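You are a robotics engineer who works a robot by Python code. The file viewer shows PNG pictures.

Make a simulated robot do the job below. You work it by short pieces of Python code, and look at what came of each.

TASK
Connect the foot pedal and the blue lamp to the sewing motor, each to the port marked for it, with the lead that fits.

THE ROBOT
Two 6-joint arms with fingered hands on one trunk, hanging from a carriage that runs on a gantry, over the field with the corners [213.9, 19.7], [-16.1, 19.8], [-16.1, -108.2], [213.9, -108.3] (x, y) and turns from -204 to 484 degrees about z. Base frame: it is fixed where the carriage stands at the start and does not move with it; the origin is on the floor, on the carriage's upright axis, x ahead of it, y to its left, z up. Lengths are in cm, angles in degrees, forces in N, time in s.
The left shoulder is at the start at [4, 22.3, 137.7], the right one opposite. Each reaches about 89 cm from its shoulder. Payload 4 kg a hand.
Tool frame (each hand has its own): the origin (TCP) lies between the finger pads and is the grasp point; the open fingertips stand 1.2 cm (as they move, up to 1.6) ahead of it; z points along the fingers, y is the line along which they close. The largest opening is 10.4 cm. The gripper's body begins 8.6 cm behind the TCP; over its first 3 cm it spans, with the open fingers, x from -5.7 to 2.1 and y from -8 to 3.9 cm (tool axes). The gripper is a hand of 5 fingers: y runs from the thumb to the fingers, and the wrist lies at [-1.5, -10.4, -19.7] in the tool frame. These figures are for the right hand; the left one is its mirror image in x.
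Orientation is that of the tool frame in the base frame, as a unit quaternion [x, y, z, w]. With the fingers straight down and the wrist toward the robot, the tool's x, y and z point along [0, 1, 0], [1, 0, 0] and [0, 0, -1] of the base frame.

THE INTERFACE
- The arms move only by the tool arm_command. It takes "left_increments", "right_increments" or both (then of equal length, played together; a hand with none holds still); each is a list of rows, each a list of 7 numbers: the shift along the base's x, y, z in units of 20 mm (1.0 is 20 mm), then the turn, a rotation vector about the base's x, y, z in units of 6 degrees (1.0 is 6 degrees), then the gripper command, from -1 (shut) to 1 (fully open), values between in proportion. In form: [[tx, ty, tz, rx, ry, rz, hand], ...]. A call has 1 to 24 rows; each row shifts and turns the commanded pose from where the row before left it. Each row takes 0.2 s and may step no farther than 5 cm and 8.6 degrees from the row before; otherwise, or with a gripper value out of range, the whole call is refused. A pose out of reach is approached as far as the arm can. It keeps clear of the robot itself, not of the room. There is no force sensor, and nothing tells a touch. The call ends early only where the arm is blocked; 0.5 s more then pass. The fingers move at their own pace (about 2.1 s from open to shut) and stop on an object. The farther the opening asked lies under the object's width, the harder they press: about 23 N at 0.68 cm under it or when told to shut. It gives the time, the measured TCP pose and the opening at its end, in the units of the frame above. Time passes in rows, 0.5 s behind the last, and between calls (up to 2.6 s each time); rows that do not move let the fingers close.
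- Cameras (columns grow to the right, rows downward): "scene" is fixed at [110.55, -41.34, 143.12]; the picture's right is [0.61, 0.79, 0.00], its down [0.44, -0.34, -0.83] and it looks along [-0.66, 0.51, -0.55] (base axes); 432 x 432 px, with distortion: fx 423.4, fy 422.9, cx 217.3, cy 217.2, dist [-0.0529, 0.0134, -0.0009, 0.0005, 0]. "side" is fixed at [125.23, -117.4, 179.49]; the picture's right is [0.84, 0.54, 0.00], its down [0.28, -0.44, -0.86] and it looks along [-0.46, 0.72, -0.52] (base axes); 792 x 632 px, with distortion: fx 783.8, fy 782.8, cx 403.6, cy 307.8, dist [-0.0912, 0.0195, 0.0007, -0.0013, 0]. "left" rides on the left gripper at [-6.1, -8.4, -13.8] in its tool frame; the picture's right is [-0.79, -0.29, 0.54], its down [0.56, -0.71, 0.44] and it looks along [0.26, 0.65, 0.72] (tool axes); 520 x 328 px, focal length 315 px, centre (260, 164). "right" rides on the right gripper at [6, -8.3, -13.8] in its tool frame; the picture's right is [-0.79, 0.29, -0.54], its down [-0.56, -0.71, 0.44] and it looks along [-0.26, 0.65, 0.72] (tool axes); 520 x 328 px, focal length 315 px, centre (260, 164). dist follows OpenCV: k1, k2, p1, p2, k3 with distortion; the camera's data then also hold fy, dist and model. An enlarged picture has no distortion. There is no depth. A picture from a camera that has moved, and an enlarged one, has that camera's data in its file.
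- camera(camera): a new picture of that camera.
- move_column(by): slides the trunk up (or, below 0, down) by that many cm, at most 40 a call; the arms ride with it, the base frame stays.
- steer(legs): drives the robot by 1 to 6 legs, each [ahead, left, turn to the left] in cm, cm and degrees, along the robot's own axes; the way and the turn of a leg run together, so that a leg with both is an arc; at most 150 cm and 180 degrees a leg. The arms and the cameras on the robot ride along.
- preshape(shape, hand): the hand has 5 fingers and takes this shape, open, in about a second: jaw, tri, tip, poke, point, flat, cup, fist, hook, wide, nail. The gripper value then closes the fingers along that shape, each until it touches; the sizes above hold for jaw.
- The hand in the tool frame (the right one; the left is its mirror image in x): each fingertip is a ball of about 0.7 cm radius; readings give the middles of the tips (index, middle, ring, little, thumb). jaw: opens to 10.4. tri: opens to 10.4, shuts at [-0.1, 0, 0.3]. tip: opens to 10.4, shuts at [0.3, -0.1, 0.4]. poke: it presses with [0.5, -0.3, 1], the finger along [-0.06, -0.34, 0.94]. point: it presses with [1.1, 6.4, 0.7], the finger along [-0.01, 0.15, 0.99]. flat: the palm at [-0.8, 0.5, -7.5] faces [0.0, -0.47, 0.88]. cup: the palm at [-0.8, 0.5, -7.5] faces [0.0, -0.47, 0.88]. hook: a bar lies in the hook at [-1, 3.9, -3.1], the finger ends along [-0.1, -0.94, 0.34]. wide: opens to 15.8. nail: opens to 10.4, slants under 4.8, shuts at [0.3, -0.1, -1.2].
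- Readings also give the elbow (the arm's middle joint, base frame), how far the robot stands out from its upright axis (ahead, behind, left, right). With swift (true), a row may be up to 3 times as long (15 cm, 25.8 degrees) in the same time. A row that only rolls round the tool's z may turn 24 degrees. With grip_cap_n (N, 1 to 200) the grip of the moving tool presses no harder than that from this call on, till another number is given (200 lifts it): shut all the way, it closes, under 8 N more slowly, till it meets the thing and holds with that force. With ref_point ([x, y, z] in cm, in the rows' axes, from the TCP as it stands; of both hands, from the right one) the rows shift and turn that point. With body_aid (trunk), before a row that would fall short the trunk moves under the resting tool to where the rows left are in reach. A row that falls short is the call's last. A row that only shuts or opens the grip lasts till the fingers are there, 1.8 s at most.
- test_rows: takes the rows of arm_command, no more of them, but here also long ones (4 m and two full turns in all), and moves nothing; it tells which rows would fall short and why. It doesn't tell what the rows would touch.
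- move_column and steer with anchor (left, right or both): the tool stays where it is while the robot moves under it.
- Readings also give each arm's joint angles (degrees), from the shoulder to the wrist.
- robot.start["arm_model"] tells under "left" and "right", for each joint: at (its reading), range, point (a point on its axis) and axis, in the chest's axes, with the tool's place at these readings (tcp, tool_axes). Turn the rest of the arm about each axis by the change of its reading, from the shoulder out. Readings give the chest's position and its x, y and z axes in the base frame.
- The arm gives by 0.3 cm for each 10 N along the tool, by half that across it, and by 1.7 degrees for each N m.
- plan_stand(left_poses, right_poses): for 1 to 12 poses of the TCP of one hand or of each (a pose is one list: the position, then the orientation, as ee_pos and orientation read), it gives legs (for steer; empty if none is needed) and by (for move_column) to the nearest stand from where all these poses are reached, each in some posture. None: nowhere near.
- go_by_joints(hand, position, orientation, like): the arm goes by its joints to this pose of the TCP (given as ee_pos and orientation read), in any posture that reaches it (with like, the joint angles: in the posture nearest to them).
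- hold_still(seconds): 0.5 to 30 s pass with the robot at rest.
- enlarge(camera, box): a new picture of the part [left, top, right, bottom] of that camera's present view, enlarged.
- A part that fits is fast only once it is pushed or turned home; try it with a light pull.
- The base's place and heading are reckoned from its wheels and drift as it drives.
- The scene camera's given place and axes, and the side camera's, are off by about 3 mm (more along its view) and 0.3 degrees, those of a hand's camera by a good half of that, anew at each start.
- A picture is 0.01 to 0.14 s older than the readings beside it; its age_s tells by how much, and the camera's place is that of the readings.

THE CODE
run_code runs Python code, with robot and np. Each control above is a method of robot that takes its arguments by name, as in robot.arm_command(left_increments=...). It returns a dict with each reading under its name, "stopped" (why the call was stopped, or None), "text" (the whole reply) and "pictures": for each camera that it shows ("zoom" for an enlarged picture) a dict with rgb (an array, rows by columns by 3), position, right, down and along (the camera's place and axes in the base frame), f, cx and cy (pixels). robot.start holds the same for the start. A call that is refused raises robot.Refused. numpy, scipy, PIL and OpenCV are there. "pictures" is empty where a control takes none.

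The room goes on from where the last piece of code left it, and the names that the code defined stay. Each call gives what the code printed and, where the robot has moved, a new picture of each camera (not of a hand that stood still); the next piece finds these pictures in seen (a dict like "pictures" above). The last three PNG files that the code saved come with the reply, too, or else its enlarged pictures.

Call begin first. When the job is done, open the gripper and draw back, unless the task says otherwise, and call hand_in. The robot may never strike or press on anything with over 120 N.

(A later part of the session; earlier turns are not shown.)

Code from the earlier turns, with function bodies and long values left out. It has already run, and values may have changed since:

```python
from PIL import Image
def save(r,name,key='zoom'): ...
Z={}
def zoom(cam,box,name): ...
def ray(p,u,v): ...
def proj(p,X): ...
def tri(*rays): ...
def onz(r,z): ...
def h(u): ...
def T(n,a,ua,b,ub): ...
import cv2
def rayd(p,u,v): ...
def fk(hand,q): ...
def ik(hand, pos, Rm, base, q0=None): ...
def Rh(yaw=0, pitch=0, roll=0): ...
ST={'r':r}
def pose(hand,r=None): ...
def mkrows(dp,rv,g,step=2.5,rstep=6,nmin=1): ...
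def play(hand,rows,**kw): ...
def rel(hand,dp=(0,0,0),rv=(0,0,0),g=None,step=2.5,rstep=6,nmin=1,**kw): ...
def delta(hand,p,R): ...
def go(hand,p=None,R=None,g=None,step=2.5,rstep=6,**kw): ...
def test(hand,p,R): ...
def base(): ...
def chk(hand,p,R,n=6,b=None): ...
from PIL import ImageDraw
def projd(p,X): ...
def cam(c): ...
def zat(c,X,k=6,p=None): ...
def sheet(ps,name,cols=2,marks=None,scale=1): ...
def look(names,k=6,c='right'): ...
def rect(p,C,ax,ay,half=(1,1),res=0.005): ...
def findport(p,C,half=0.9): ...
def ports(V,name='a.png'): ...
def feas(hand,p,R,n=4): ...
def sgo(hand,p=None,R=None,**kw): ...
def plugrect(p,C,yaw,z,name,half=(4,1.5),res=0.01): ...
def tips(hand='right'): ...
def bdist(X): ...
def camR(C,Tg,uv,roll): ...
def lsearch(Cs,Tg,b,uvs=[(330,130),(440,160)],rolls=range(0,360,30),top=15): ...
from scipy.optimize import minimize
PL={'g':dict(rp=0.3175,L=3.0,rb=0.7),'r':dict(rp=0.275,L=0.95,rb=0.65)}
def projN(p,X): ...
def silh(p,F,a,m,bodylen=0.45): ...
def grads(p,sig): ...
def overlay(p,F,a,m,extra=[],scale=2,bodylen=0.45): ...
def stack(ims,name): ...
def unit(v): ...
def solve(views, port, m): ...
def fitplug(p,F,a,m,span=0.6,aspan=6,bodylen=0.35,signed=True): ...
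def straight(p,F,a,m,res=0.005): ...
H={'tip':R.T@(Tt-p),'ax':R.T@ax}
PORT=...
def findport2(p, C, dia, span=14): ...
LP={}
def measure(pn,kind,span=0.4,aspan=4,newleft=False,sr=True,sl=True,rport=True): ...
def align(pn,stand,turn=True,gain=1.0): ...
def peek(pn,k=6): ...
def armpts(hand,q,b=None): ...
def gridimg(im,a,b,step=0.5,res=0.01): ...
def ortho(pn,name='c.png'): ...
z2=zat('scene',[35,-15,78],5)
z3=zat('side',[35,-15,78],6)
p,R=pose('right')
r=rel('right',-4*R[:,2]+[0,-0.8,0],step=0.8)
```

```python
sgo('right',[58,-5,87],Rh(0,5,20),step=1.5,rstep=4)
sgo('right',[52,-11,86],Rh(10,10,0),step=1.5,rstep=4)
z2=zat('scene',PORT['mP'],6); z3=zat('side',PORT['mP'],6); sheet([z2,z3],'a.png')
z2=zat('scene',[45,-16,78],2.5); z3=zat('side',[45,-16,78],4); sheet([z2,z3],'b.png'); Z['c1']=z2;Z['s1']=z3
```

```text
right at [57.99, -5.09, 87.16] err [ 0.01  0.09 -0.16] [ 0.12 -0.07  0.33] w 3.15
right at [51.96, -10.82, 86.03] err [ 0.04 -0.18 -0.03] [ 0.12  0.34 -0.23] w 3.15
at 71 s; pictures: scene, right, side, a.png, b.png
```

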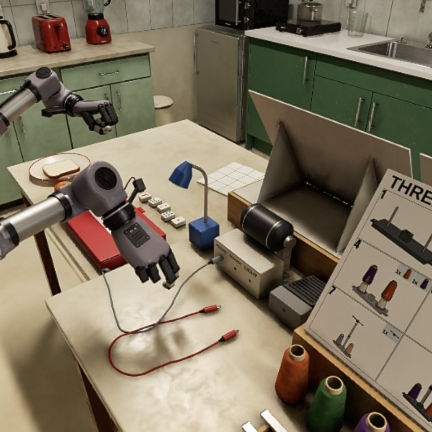

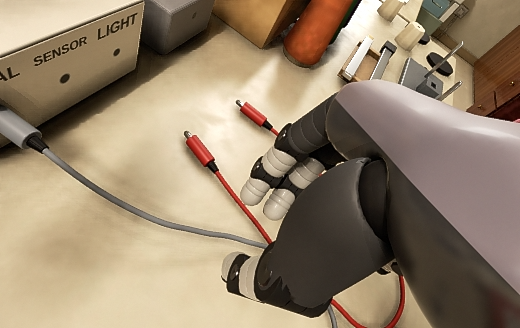

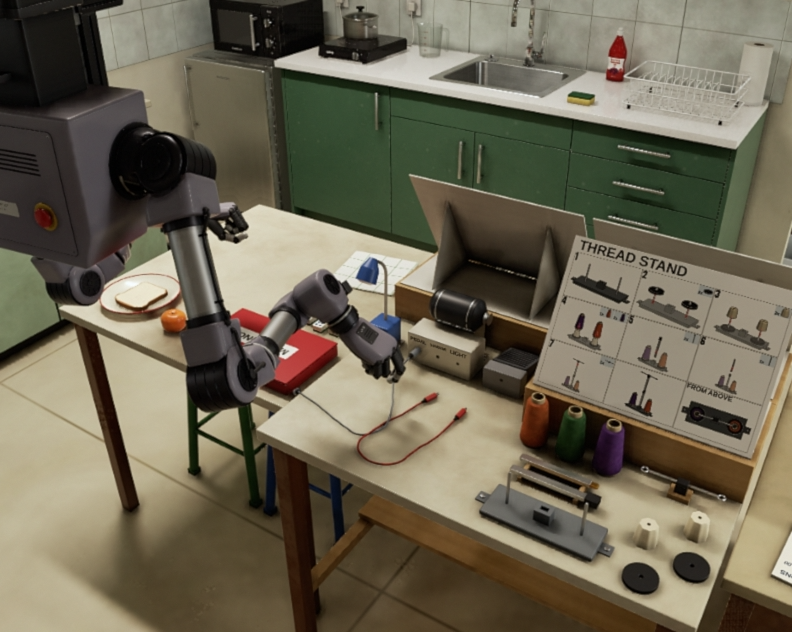

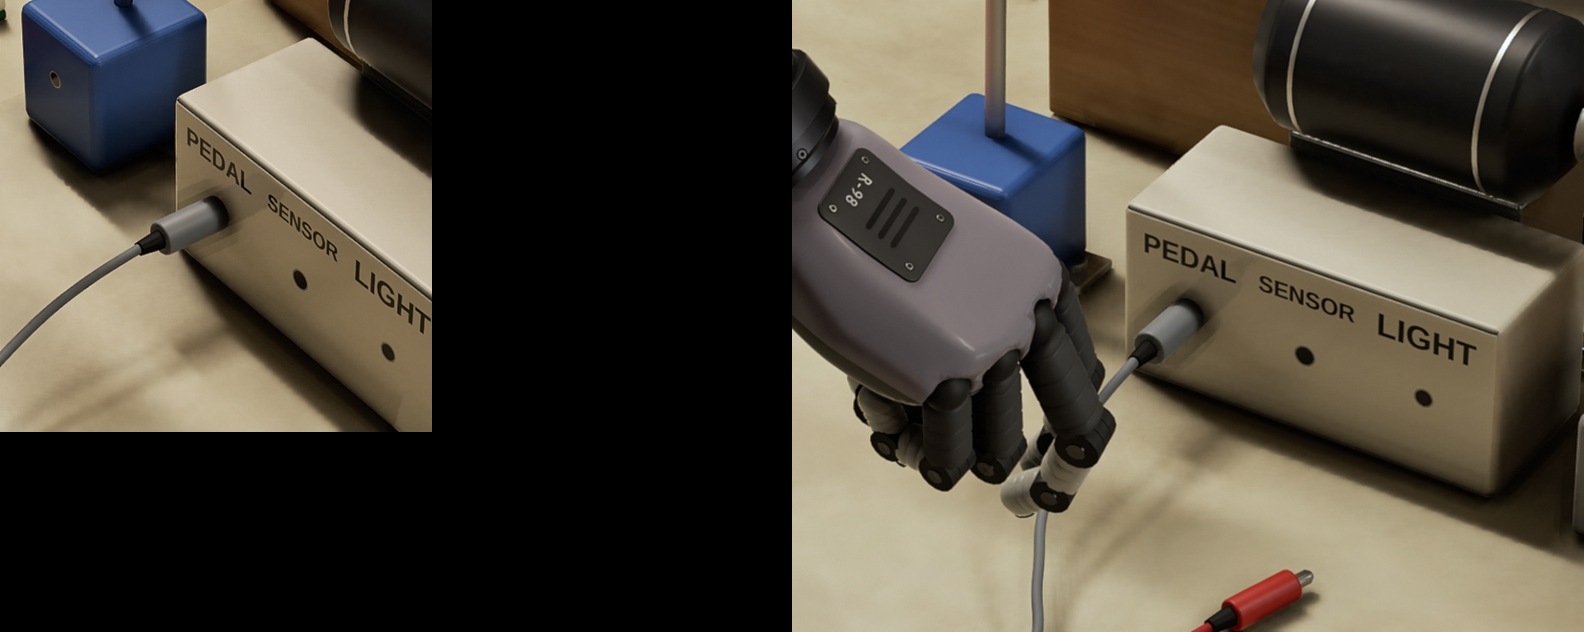

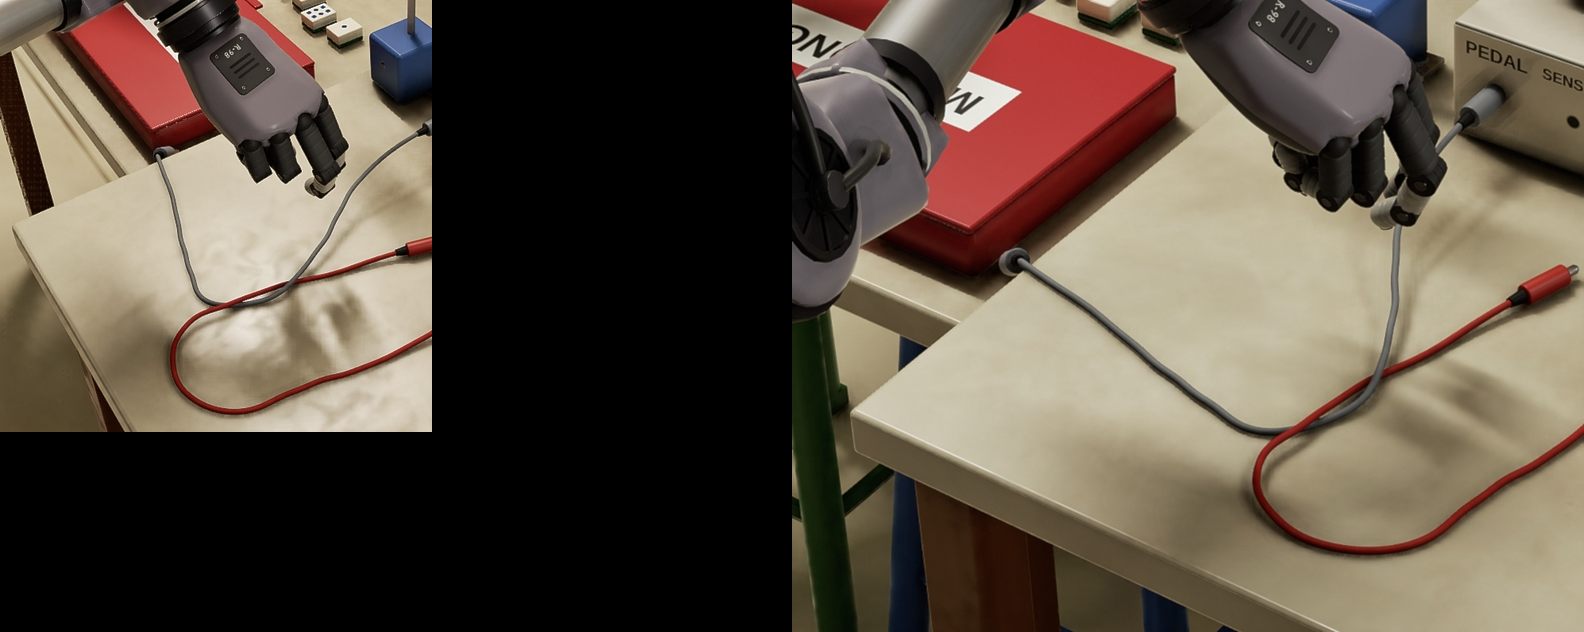

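```python
pc=cam('right')
def onplane(p,u,v,z=78.6): return onz(rayd(p,u,v),z)
def plugontable(p,F,a,m,zax,span=0.6,aspan=10):
    Ff,af=fitplug(p,F,a,m,span=span,aspan=aspan,bodylen=2.0)
    C=np.array(p['position']); A=onz((C,unit(Ff-C)),zax); B=onz((C,unit(Ff+af*1.0-C)),zax); d=unit(B-A)
    print('front',A,'heading %.1f'%np.degrees(np.arctan2(d[1],d[0])),'mono z %.2f'%Ff[2]); return A,d
ims=[];RP={}
for n,(f_,b_) in {'r1':((192,139),(208,163)),'r2':((245,108),(262,122))}.items():
    F=onplane(pc,*f_); B=onplane(pc,*b_); z=zat('right',(F+B)/2,6,pc)
    A,d=plugontable(z,F,unit(F-B),PL['r'],78.55); RP[n]=(A,d)
    im,a_,b2=rect(z,A-d*1.0,d,[d[1],-d[0],0],(3,1.2),0.006); ims.append(gridimg(im,a_,b2,res=0.006))
stack(ims,'a.png')
LAMP=[(np.array([39.3,2.0,97.2]),2.9),(np.array([39.3,3.4,99.2]),2.7),(np.array([39.3,5.0,101.0]),1.6)]+[(np.array([39.3,9.3,z]),0.6) for z in np.arange(84,101,2.)]+[(np.array([39.3,7.5,100.8]),0.8)]
def clear(p,R,b=None,q0=None,show=True):
    q,e,pts,m=ik('right',p,R,b or base(),q0 if q0 is not None else ST['r']['right_joint angles']); A=armpts('right',q,b)
    p=np.array(p,float); sp={}
    for i,s in enumerate(np.linspace(0,1,4)): sp['w%d'%i]=(A['wrist']+(A['wfore']-A['wrist'])*s,4.6)
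    for i,s in enumerate(np.linspace(0.2,1,5)): sp['f%d'%i]=(A['wfore']+(A['fore']-A['wfore'])*s,3.8)
    sp['flange']=(p+R@[-1.5,-6.1,-14],3.6); sp['palm']=(p+R@[-1.5,-3.4,-10.8],3.4); sp['knuck']=(p+R@[0.3,0.5,-8],2.2); sp['knuck2']=(p+R@[-3.5,0.5,-8],2.4)
    sp['thenar']=(p+R@[0.4,-4.5,-8],2.2); sp['cam']=(p+R@[6.3,-8.9,-14.8],2.2)
    best=min((np.linalg.norm(c-l)-r_-rl,k) for k,(c,r_) in sp.items() for l,rl in LAMP)
    OB=[([47.5,5.7,77],[63.3,12.5,85.3]),([49,11,85],[64,18.5,92.8]),([35,19.5,77],[80,45,114]),([78.8,-0.8,77],[130,20,87]),([79,1.5,87],[130,20,113]),([80.5,-8,77],[86.5,-2,89.3]),([5,-15,70],[30,4,77.3]),([66.8,5.3,77],[75.4,9,83.4]),([36.5,5.8,77],[42.1,12,83.8])]
    b2=min((np.linalg.norm(np.maximum(0,np.maximum(np.array(l)-c,c-np.array(u))))-r_,k,i) for k,(c,r_) in sp.items() for i,(l,u) in enumerate(OB))
    if show: print(q.round(0),'e %.2f'%e,'m',round(m),'lamp %.1f %s'%best,'other %.1f %s %d'%b2,'wfore',A['wfore'].round(1))
    return e,m,best[0],b2[0]
clear([50.85,3.07,81.91],Rh(0,5,30))
A,d=RP['r1']; yaw=np.degrees(np.arctan2(d[1],d[0]))-90
for pit,rl in [(5,0),(10,0),(5,8),(10,8)]: clear(np.r_[(A-1.6*d)[:2],79.15],Rh(yaw,pit,rl))
```

```text
front [60.06 -2.94 78.55] heading 69.4 mono z 78.18
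front [67.64 -4.2  78.55] heading 85.1 mono z 77.98
[  1.  31.   0.  90.  23. -88. 102.] e 0.00 m 27 lamp 1.3 w3 other 2.3 knuck 0 wfore [ 45.4  -1.1 103.2]
[ -4.  24.   0.  83. -10. -94. 120.] e 0.00 m 21 lamp 0.8 w3 other 5.6 cam 1 wfore [43.5 -4.9 95.1]
[ -7.  24.   0.  85. -13. -90. 124.] e 0.00 m 25 lamp 2.3 w3 other 6.9 cam 1 wfore [43.1 -6.6 94.6]
[ -7.  29.   0.  88.   2. -92. 122.] e 0.00 m 23 lamp 2.7 w3 other 6.6 cam 1 wfore [45.8 -5.9 97.1]
[-10.  29.   0.  90.  -1. -88. 126.] e 0.00 m 27 lamp 3.9 w3 other 8.0 thenar 0 wfore [45.3 -7.6 96.5]
at 71 s; pictures: a.png
```

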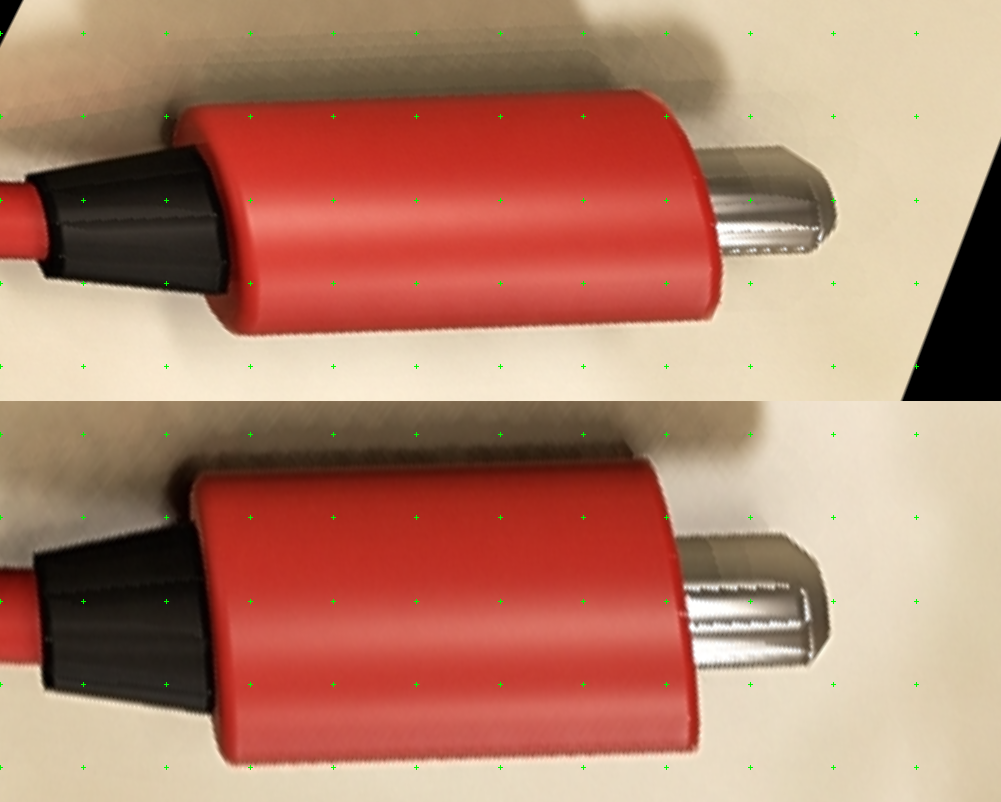

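```python
PL['r']['rb']=0.6
A,d=RP['r1']; hd=np.radians(71.2); d=np.array([np.cos(hd),np.sin(hd),0]); A=A+0.1*d+0.05*np.array([d[1],-d[0],0])
gp=A-1.7*d; print(gp)
for yaw,pit,rl in [(-10,4,0),(-10,4,3),(-7,4,0),(-12,5,2)]:
    for z in (79.1,82): clear([gp[0],gp[1],z],Rh(yaw,pit,rl))
clear([60.7,4.2,82],Rh(0,4,25)); clear([60.7,4.2,82],Rh(0,4,30)); clear([60.7,4.2,82],Rh(0,4,15))
```

```text
[59.59 -4.47 78.55]
[ -7.  25.   0.  86. -11. -88. 112.] e 0.00 m 27 lamp 2.6 w3 other 6.7 cam 1 wfore [43.9 -6.8 95. ]
[ -8.  28.   0.  92.  -8. -93. 112.] e 0.00 m 22 lamp 2.4 w3 other 7.6 cam 1 wfore [43.9 -6.7 97.9]
[ -8.  27.   0.  87.  -6. -88. 113.] e 0.00 m 27 lamp 3.1 w3 other 6.9 cam 1 wfore [44.7 -6.9 95.8]
[ -9.  30.   0.  93.  -3. -93. 113.] e 0.00 m 22 lamp 3.1 w3 other 7.9 cam 1 wfore [44.7 -7.  98.7]
[ -8.  26.   0.  87. -11. -87. 110.] e 0.00 m 28 lamp 3.2 w3 other 7.1 cam 1 wfore [44.  -7.4 95. ]
[-10.  28.   0.  93.  -8. -92. 110.] e 0.00 m 23 lamp 3.0 w3 other 8.0 cam 1 wfore [44.  -7.4 97.9]
[ -8.  26.   0.  87.  -8. -89. 115.] e 0.00 m 26 lamp 2.8 w3 other 6.9 cam 1 wfore [44.3 -6.9 95.5]
[ -9.  29.   0.  93.  -5. -93. 115.] e 0.00 m 22 lamp 2.8 w3 other 7.9 cam 1 wfore [44.3 -6.9 98.4]
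[  5.  38.   0.  77.  26. -82.  94.] e 0.00 m 33 lamp 7.4 w3 other 2.1 knuck 0 wfore [ 53.4   1.1 102.8]
[  5.  40.   0.  75.  33. -81.  92.] e 0.00 m 34 lamp 9.3 w3 other 2.0 knuck 0 wfore [ 55.2   1.4 103.4]
[  5.  33.   0.  79.  11. -83.  97.] e 0.00 m 32 lamp 3.8 w3 other 2.4 knuck 0 wfore [ 49.9   0.9 101.2]
at 71 s; pictures: none, as the robot has not moved
```

```python
Rg=Rh(-12,4,0)
sgo('right',[gp[0],gp[1]-3,83],Rg,g=-0.5,step=1.5,rstep=4)
sgo('right',[gp[0],gp[1],81.5],Rg,step=1.0)
sgo('right',[gp[0],gp[1],79.8],Rg,step=0.6)
def grabview(zax,name='a.png'):
    p,R=pose('right'); pc=cam('right'); z=zat('right',p+R@[1.0,0,0.7],3,pc)
    ax=unit([R[0,0],R[1,0],0]); ay=np.array([ax[1],-ax[0],0]); C=np.array([p[0],p[1],zax])
    im,a_,b_=rect(z,C+ax*1.0,ax,ay,(4,2.5),0.008); im=gridimg(im,a_,b_,res=0.008); d_=ImageDraw.Draw(im)
    x0=(-1.0-a_[0])/0.008; y0=-b_[0]/0.008; d_.line([x0-12,y0,x0+12,y0],fill=(255,0,255)); d_.line([x0,y0-12,x0,y0+12],fill=(255,0,255))
    im.save(name); print('tcp',p,'origin px',x0,y0,'125 px/cm',ST['r']['right_fingertips']); return ax,ay
ax_,ay_=grabview(78.5)
```

```text
right at [59.39, -7.39, 82.81] err [ 0.2  -0.08  0.19] [-0.17 -0.16  0.01] w 2.5
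right at [59.63, -4.49, 81.49] err [-0.04  0.02  0.01] [-0.08 -0.08 -0.15] w 2.5
right at [59.79, -4.51, 79.93] err [-0.2   0.04 -0.13] [-0.08 -0.08 -0.15] w 2.5
tcp [59.79 -4.51 79.93] origin px 375.0 312.5 125 px/cm [[0.65, 1.98, 0.45], [-0.96, 1.97, 0.37], [-2.56, -0.66, -5.41], [-4.24, -1.01, -6.22], [-0.03, -1.97, 0.29]]
at 75 s; pictures: scene, right, side, a.png
```

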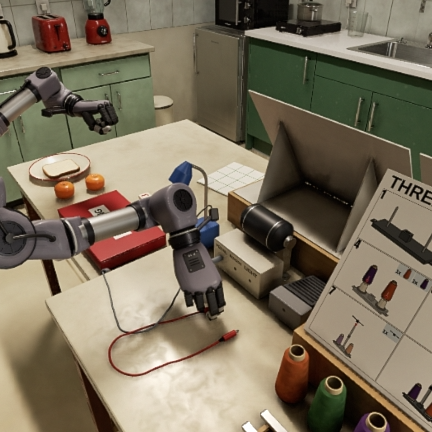

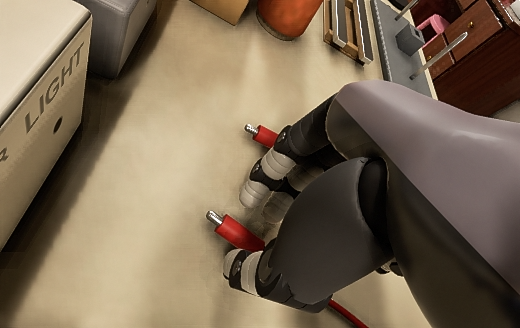

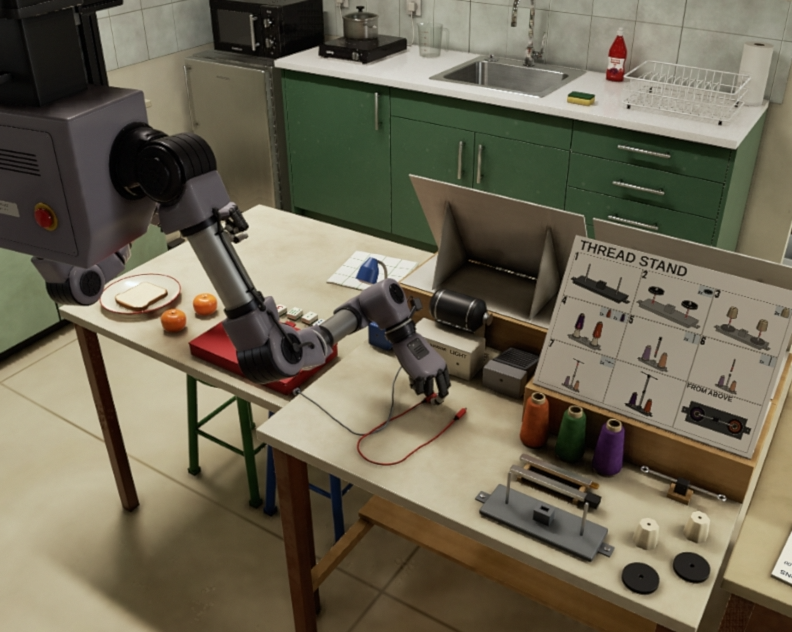

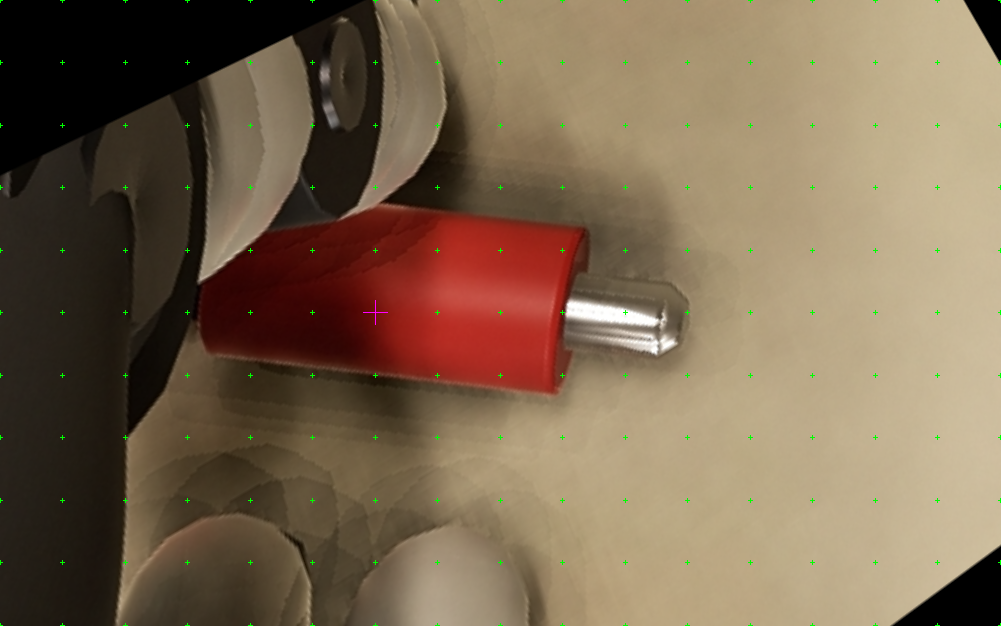

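```python
r=rel('right',-0.1*ax_-0.12*ay_+[0,0,-0.8],step=0.25); print(r['right_ee_pos'],r['right_fingertips'])
grabview(78.5,'b.png')
r=rel('right',g=-1,nmin=3); print(r['right_ee_pos'],r['right_fingertips'],r['right_gripper_width'])
grabview(78.5)
```

```text
[59.77, -4.66, 79.13] [[0.65, 1.98, 0.45], [-1.05, 1.93, 0.3], [-2.56, -0.66, -5.41], [-4.24, -1.01, -6.22], [-0.03, -1.97, 0.29]]
tcp [59.77 -4.66 79.13] origin px 375.0 312.5 125 px/cm [[0.65, 1.98, 0.45], [-1.05, 1.93, 0.3], [-2.56, -0.66, -5.41], [-4.24, -1.01, -6.22], [-0.03, -1.97, 0.29]]
[59.6, -4.56, 79.25] [[0.6, 0.86, 0.44], [-0.99, 0.86, 0.38], [-2.62, -0.73, -5.87], [-4.21, -0.98, -6.5], [-0.02, -1.12, 0.26]] 0.38
tcp [59.6  -4.56 79.25] origin px 375.0 312.5 125 px/cm [[0.6, 0.86, 0.44], [-0.99, 0.86, 0.38], [-2.62, -0.73, -5.87], [-4.21, -0.98, -6.5], [-0.02, -1.12, 0.26]]
at 78 s; pictures: scene, right, side, b.png, a.png
```

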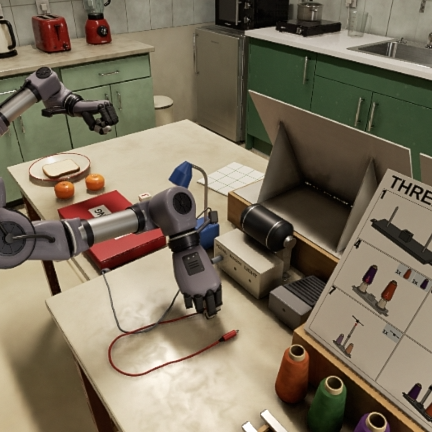

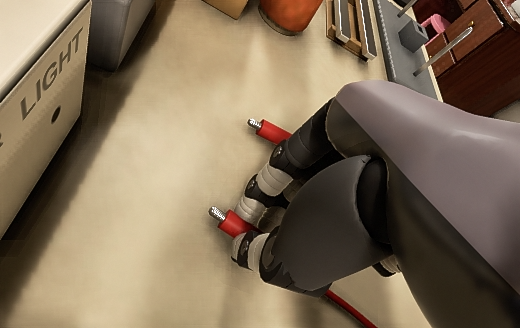

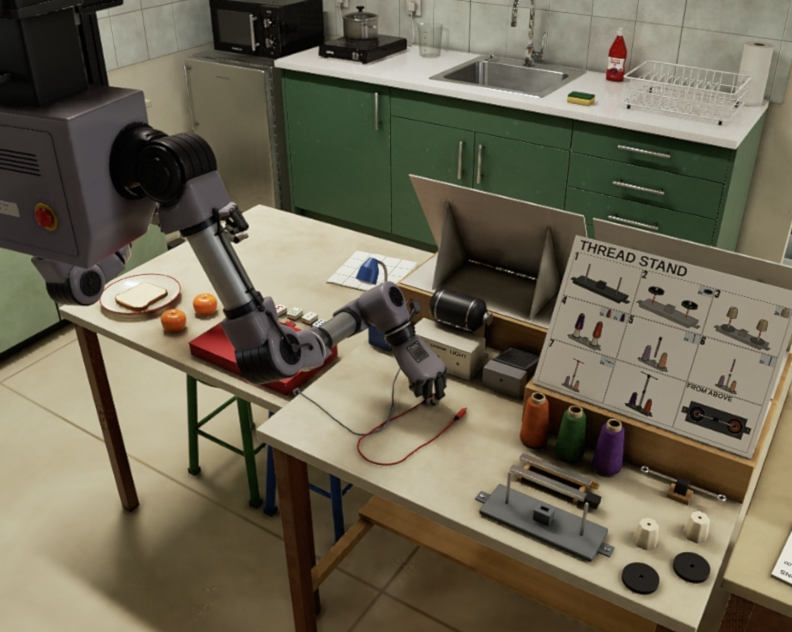

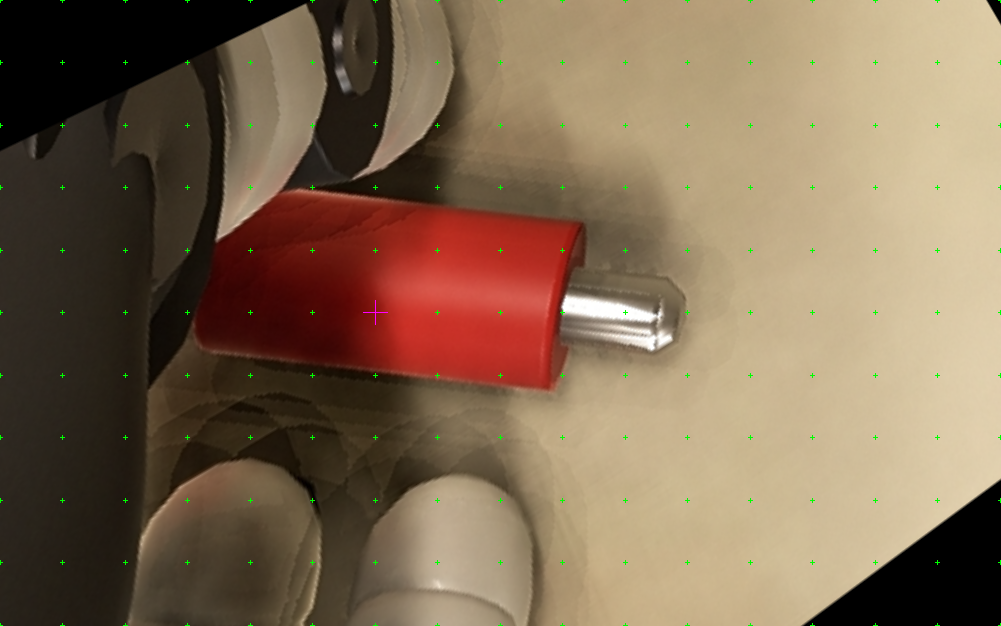

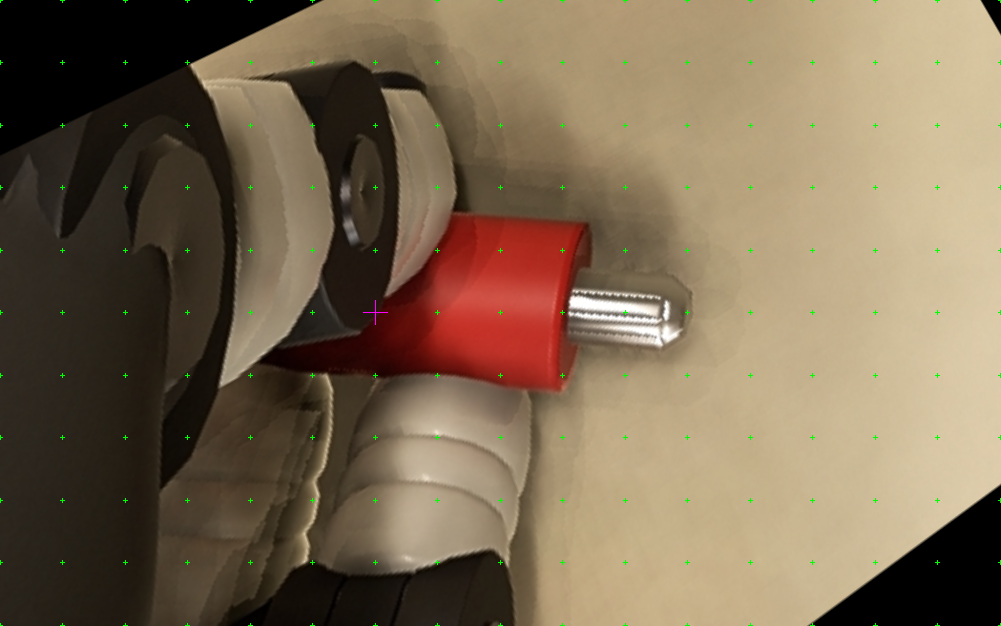

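```python
r=rel('right',[0,0,2.8],step=0.7)
sgo('right',[60.7,-2.0,82.1],Rh(3,4,20),step=1.0,rstep=3)
H['tip']=np.array([2.55,0.05,0.9]); H['ax']=unit([1,0.07,0.07])
LP['mL']=PORT['mL']+(LP['mP']-PORT['mP'])
measure('mL','r',span=0.5,aspan=8)
print(ST['r']['right_fingertips'])
```

```text
right at [60.79, -1.97, 82.21] err [-0.09 -0.03 -0.11] [0.12 0.13 0.14] w 0.27
tip-port [-0.05 -5.21 -0.22] yaw(+left) 1.2 pitch(+up) -0.7 res [0.02, 0.02] [0.01, 0.01]
  right sees port off [ 0.02 -0.02 -0.  ] tool tip [2.4  0.13 1.16] [1.   0.03 0.07] mono [2.31 0.34 1.5 ] w 0.27
[[0.54, 0.84, 0.41], [-0.99, 0.8, 0.3], [-2.65, -0.45, -6.62], [-4.25, -0.67, -7.05], [-0.05, -1.11, 0.29]]
at 82 s; pictures: scene, right, side, a.png, b.png
```

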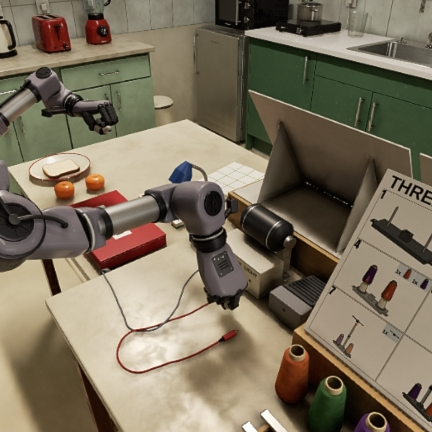

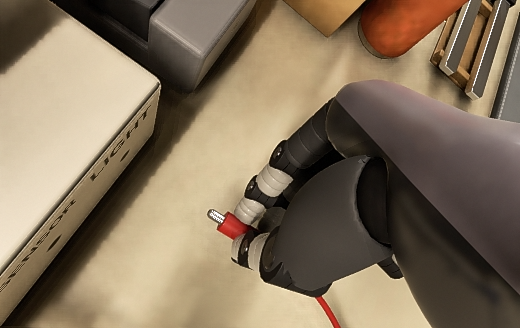

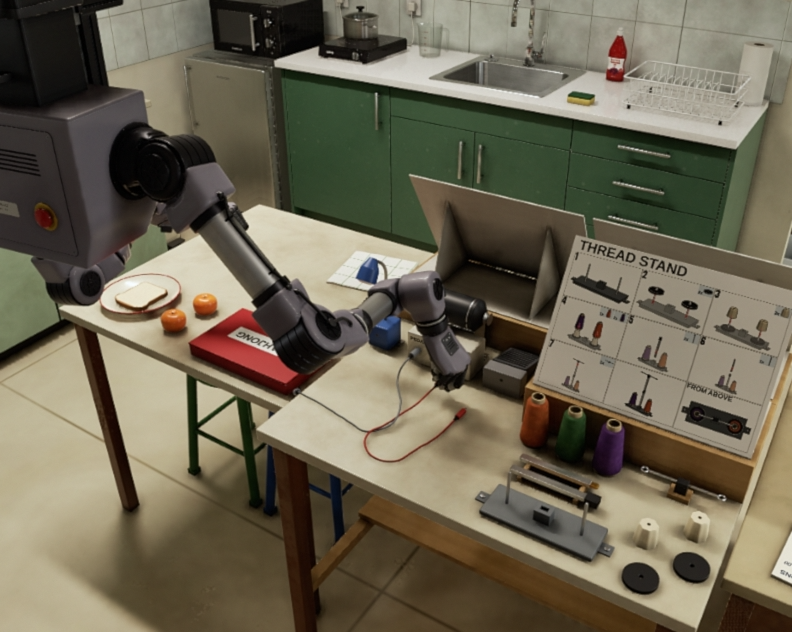

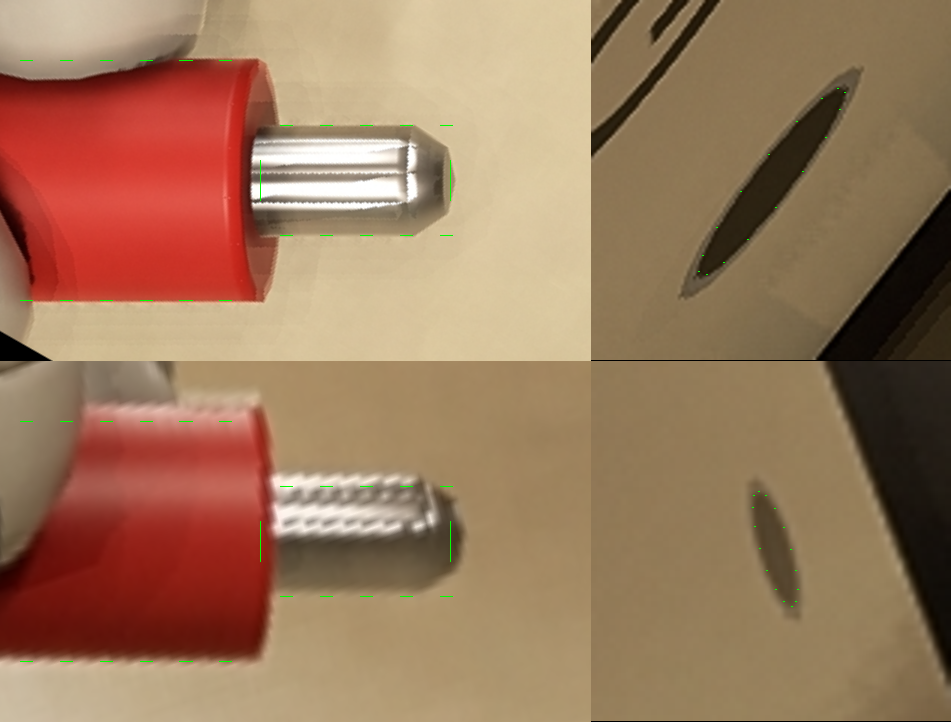

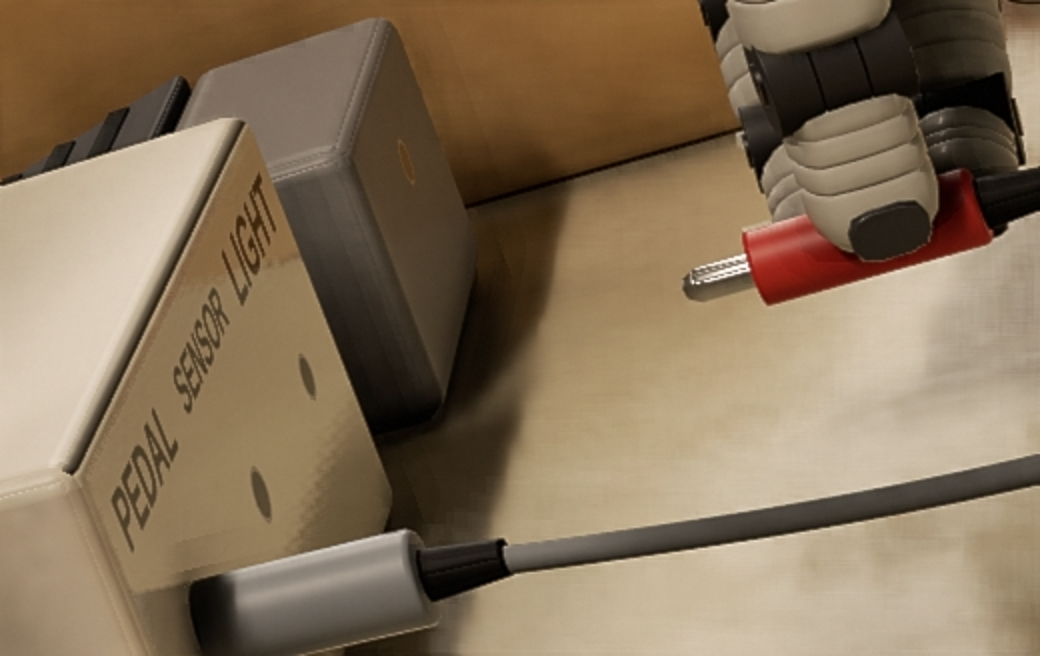

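```python
Tt,ax=H['last']; H['last']=(Tt+[0,0,0.05],ax)
align('mL',3.7)
_fit=fitplug
def measure(pn,kind,span=0.3,aspan=4,sr=True,rspan=45):
    m=PL[kind]; port=PORT[pn]; dia=0.735 if kind=='g' else 0.65
    p,R=pose('right'); T0=p+R@H['tip']; a0=R@H['ax']; F0=T0-a0*m['L']
    pc=cam('right'); pl=cam('left')
    zr=zat('right',F0+a0*m['L']*0.35,4 if kind=='g' else 6,pc); zrp=zat('right',port,6,pc)
    Xl0=LP.get(pn,port); off=Xl0-port
    zl=zat('left',(F0+port)/2+off,6,pl)
    Xl,v2=findport2(zl,Xl0,dia,12); LP[pn]=Xl
    Xr,v1=findport2(zrp,port,dia,rspan)
    Fr_,ar_=fitplug(zr,F0,a0,m,span=span,aspan=aspan,signed=sr); Fl_,al_=fitplugL(zl,F0+Xl-port,a0,m,span=span,aspan=aspan)
    Tt,ax=solve([(zr['position'],Fr_,ar_,Xr),(zl['position'],Fl_,al_,Xl)],port,m)
    print('  right sees port off',Xr-port,'tool tip',R.T@(Tt-p),R.T@ax,'mono',R.T@(Fr_+m['L']*ar_-p),'w',ST['r']['right_gripper_width'])
    s1,s2=straight(zr,Fr_,ar_,m),straight(zl,Fl_,al_,m)
    S=Image.new('RGB',(s1.width+360,722)); S.paste(s1,(0,0)); S.paste(s2,(0,361)); S.paste(v1,(s1.width,0)); S.paste(v2,(s1.width,361)); S.save('a.png')
    sheet([zl],'b.png',scale=2)
    H['last']=(Tt,ax); H['new']=(R.T@(Tt-p),R.T@ax); H['zr']=zr; H['zl']=zl
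    return Tt,ax
def fitplugL(p,F,a,m,span=0.3,aspan=4,bodylen=0.8):
    v=F+a*m['L']/2-p['position']; dist=np.linalg.norm(v); v/=dist; n=unit(np.cross(a,v))
    def par(x):
        a2=unit(a+n*np.radians(x[2])); M=F+a*(m['L']/2+x[0])+n*x[1]; return M-a2*m['L']/2,a2
    gx,gy=grads(p,1.0)
    def sc(x):
        U,D=silh(p,*par(x),m,bodylen); u=U[:,:1].astype('f4'); w=U[:,1:].astype('f4')
        e=cv2.remap(gx,u,w,cv2.INTER_LINEAR)[:,0]*D[:,:1]+cv2.remap(gy,u,w,cv2.INTER_LINEAR)[:,0]*D[:,1:]
        return -np.sqrt(np.linalg.norm(e,axis=1)+1).mean()
    cand=sorted((sc((i,j,k)),(i,j,k)) for i in np.arange(-span,span+.01,0.06) for j in np.arange(-span,span+.01,0.04) for k in np.arange(-aspan,aspan+.1,2)); best=None
    for _,x in cand[:5]:
        o=minimize(sc,x,method='Nelder-Mead',options=dict(xatol=0.002,fatol=1e-4,initial_simplex=np.array(x)+np.vstack([np.zeros(3),np.diag([.04,.02,1])])))
        if best is None or o.fun<best.fun: best=o
    return par(best.x)
measure('mL','r')
```

```text
moved [-0.    1.49  0.14] [ 0.69  0.   -1.16] now [60.69, -0.59, 82.18] wanted [60.79 -0.48 82.35]
tip-port [-0.18 -3.74 -0.17] yaw(+left) 0.4 pitch(+up) 0.8 res [0.01, 0.01] [0.02, 0.02]
  right sees port off [-0.11 -0.02 -0.02] tool tip [2.48 0.03 1.14] [1.   0.02 0.06] mono [2.4  0.12 1.53] w 0.31
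at 82 s; pictures: scene, right, side, a.png, b.png
```

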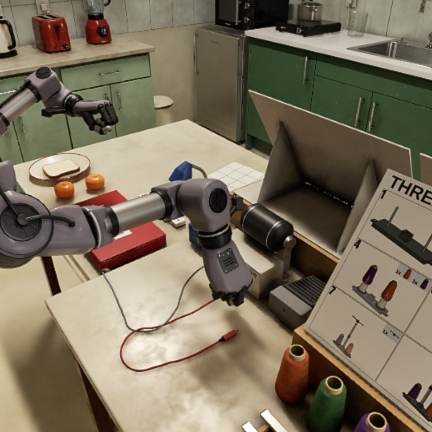

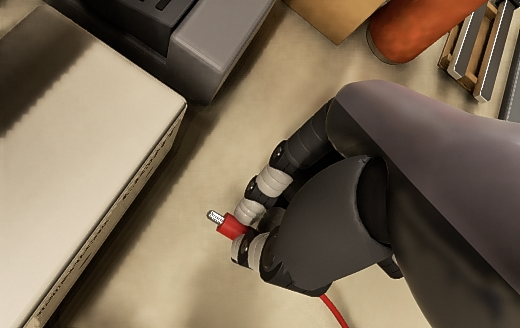

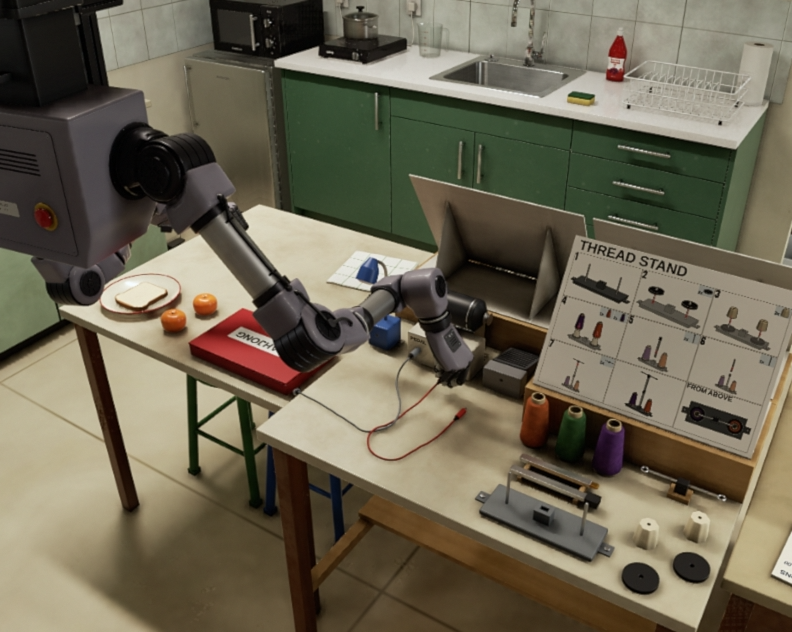

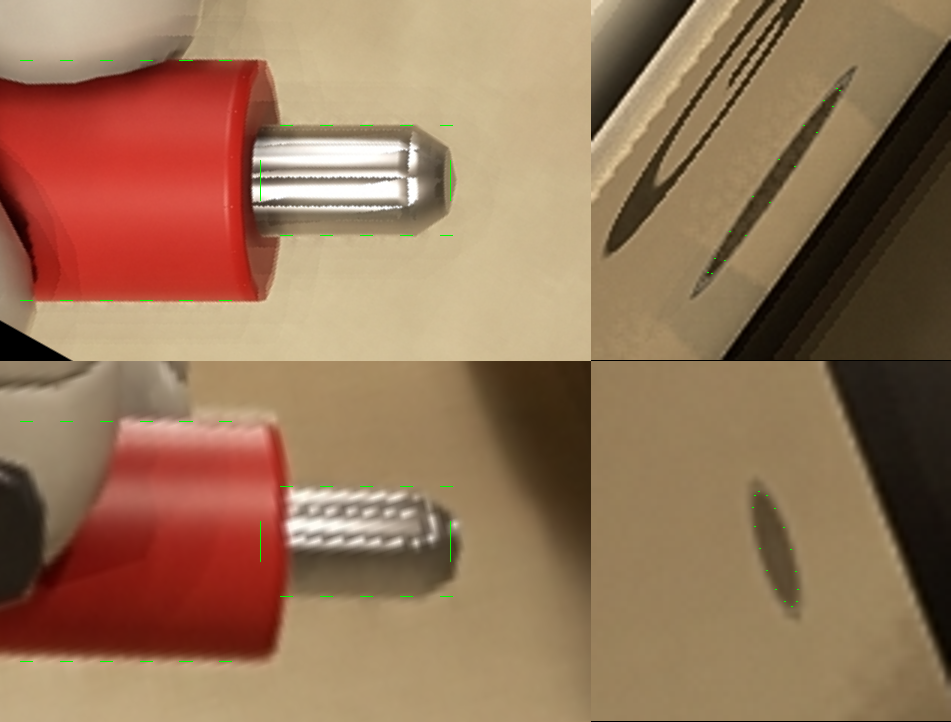

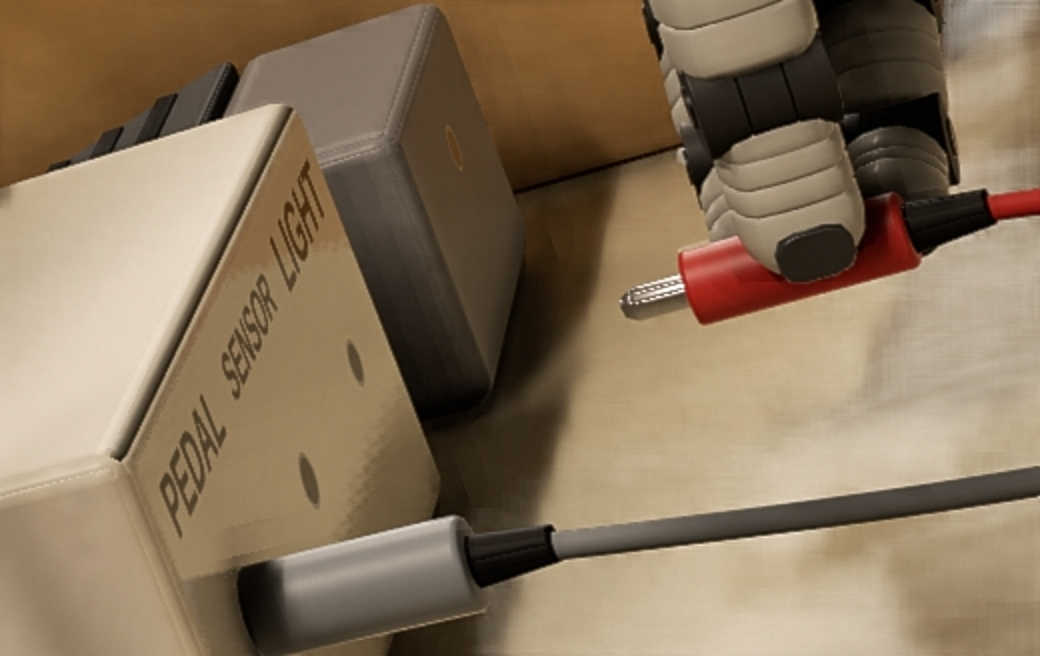

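```python
def topview(C,half=(2.0,2.0),res=0.01):
    pc=cam('right'); z=zat('right',C,4,pc); im,a_,b_=rect(z,C,[1,0,0],[0,-1,0],half,res); return im
def shift(ref,im,res=0.01,m=60):
    f=lambda x: cv2.GaussianBlur(cv2.cvtColor(x,cv2.COLOR_RGB2GRAY).astype('f4'),(0,0),1.5)
    e=lambda x: np.hypot(cv2.Sobel(f(x),cv2.CV_32F,1,0),cv2.Sobel(f(x),cv2.CV_32F,0,1))
    s=cv2.matchTemplate(e(im),e(ref)[m:-m,m:-m],cv2.TM_CCOEFF_NORMED); y,x=np.unravel_index(s.argmax(),s.shape)
    return np.array([(x-m)*res,-(y-m)*res]),s.max()
Cn=np.array([63.0,6.5,85.25]); ref=topview(Cn,(1.6,1.6)); p0,R0m=pose('right'); T0=H['last'][0].copy(); H['tip'],H['ax']=H['new']
r=rel('right',[0.18,3.2,0.18],step=0.6); p1,R1=pose('right')
im=topview(Cn,(1.6,1.6)); s,sc_=shift(ref,im); print('shift',s,sc_,'tip-port',p1+R1@H['tip']-np.r_[s,0]-PORT['mL'])
Image.fromarray(np.hstack([ref,im])).save('c.png')
peek('mL'); ortho('mL','b.png')
```

```text
shift [ 0.   -0.01] 0.8023172 tip-port [-0.16 -0.46  0.04]
at 84 s; pictures: scene, right, side, c.png, a.png, b.png
```

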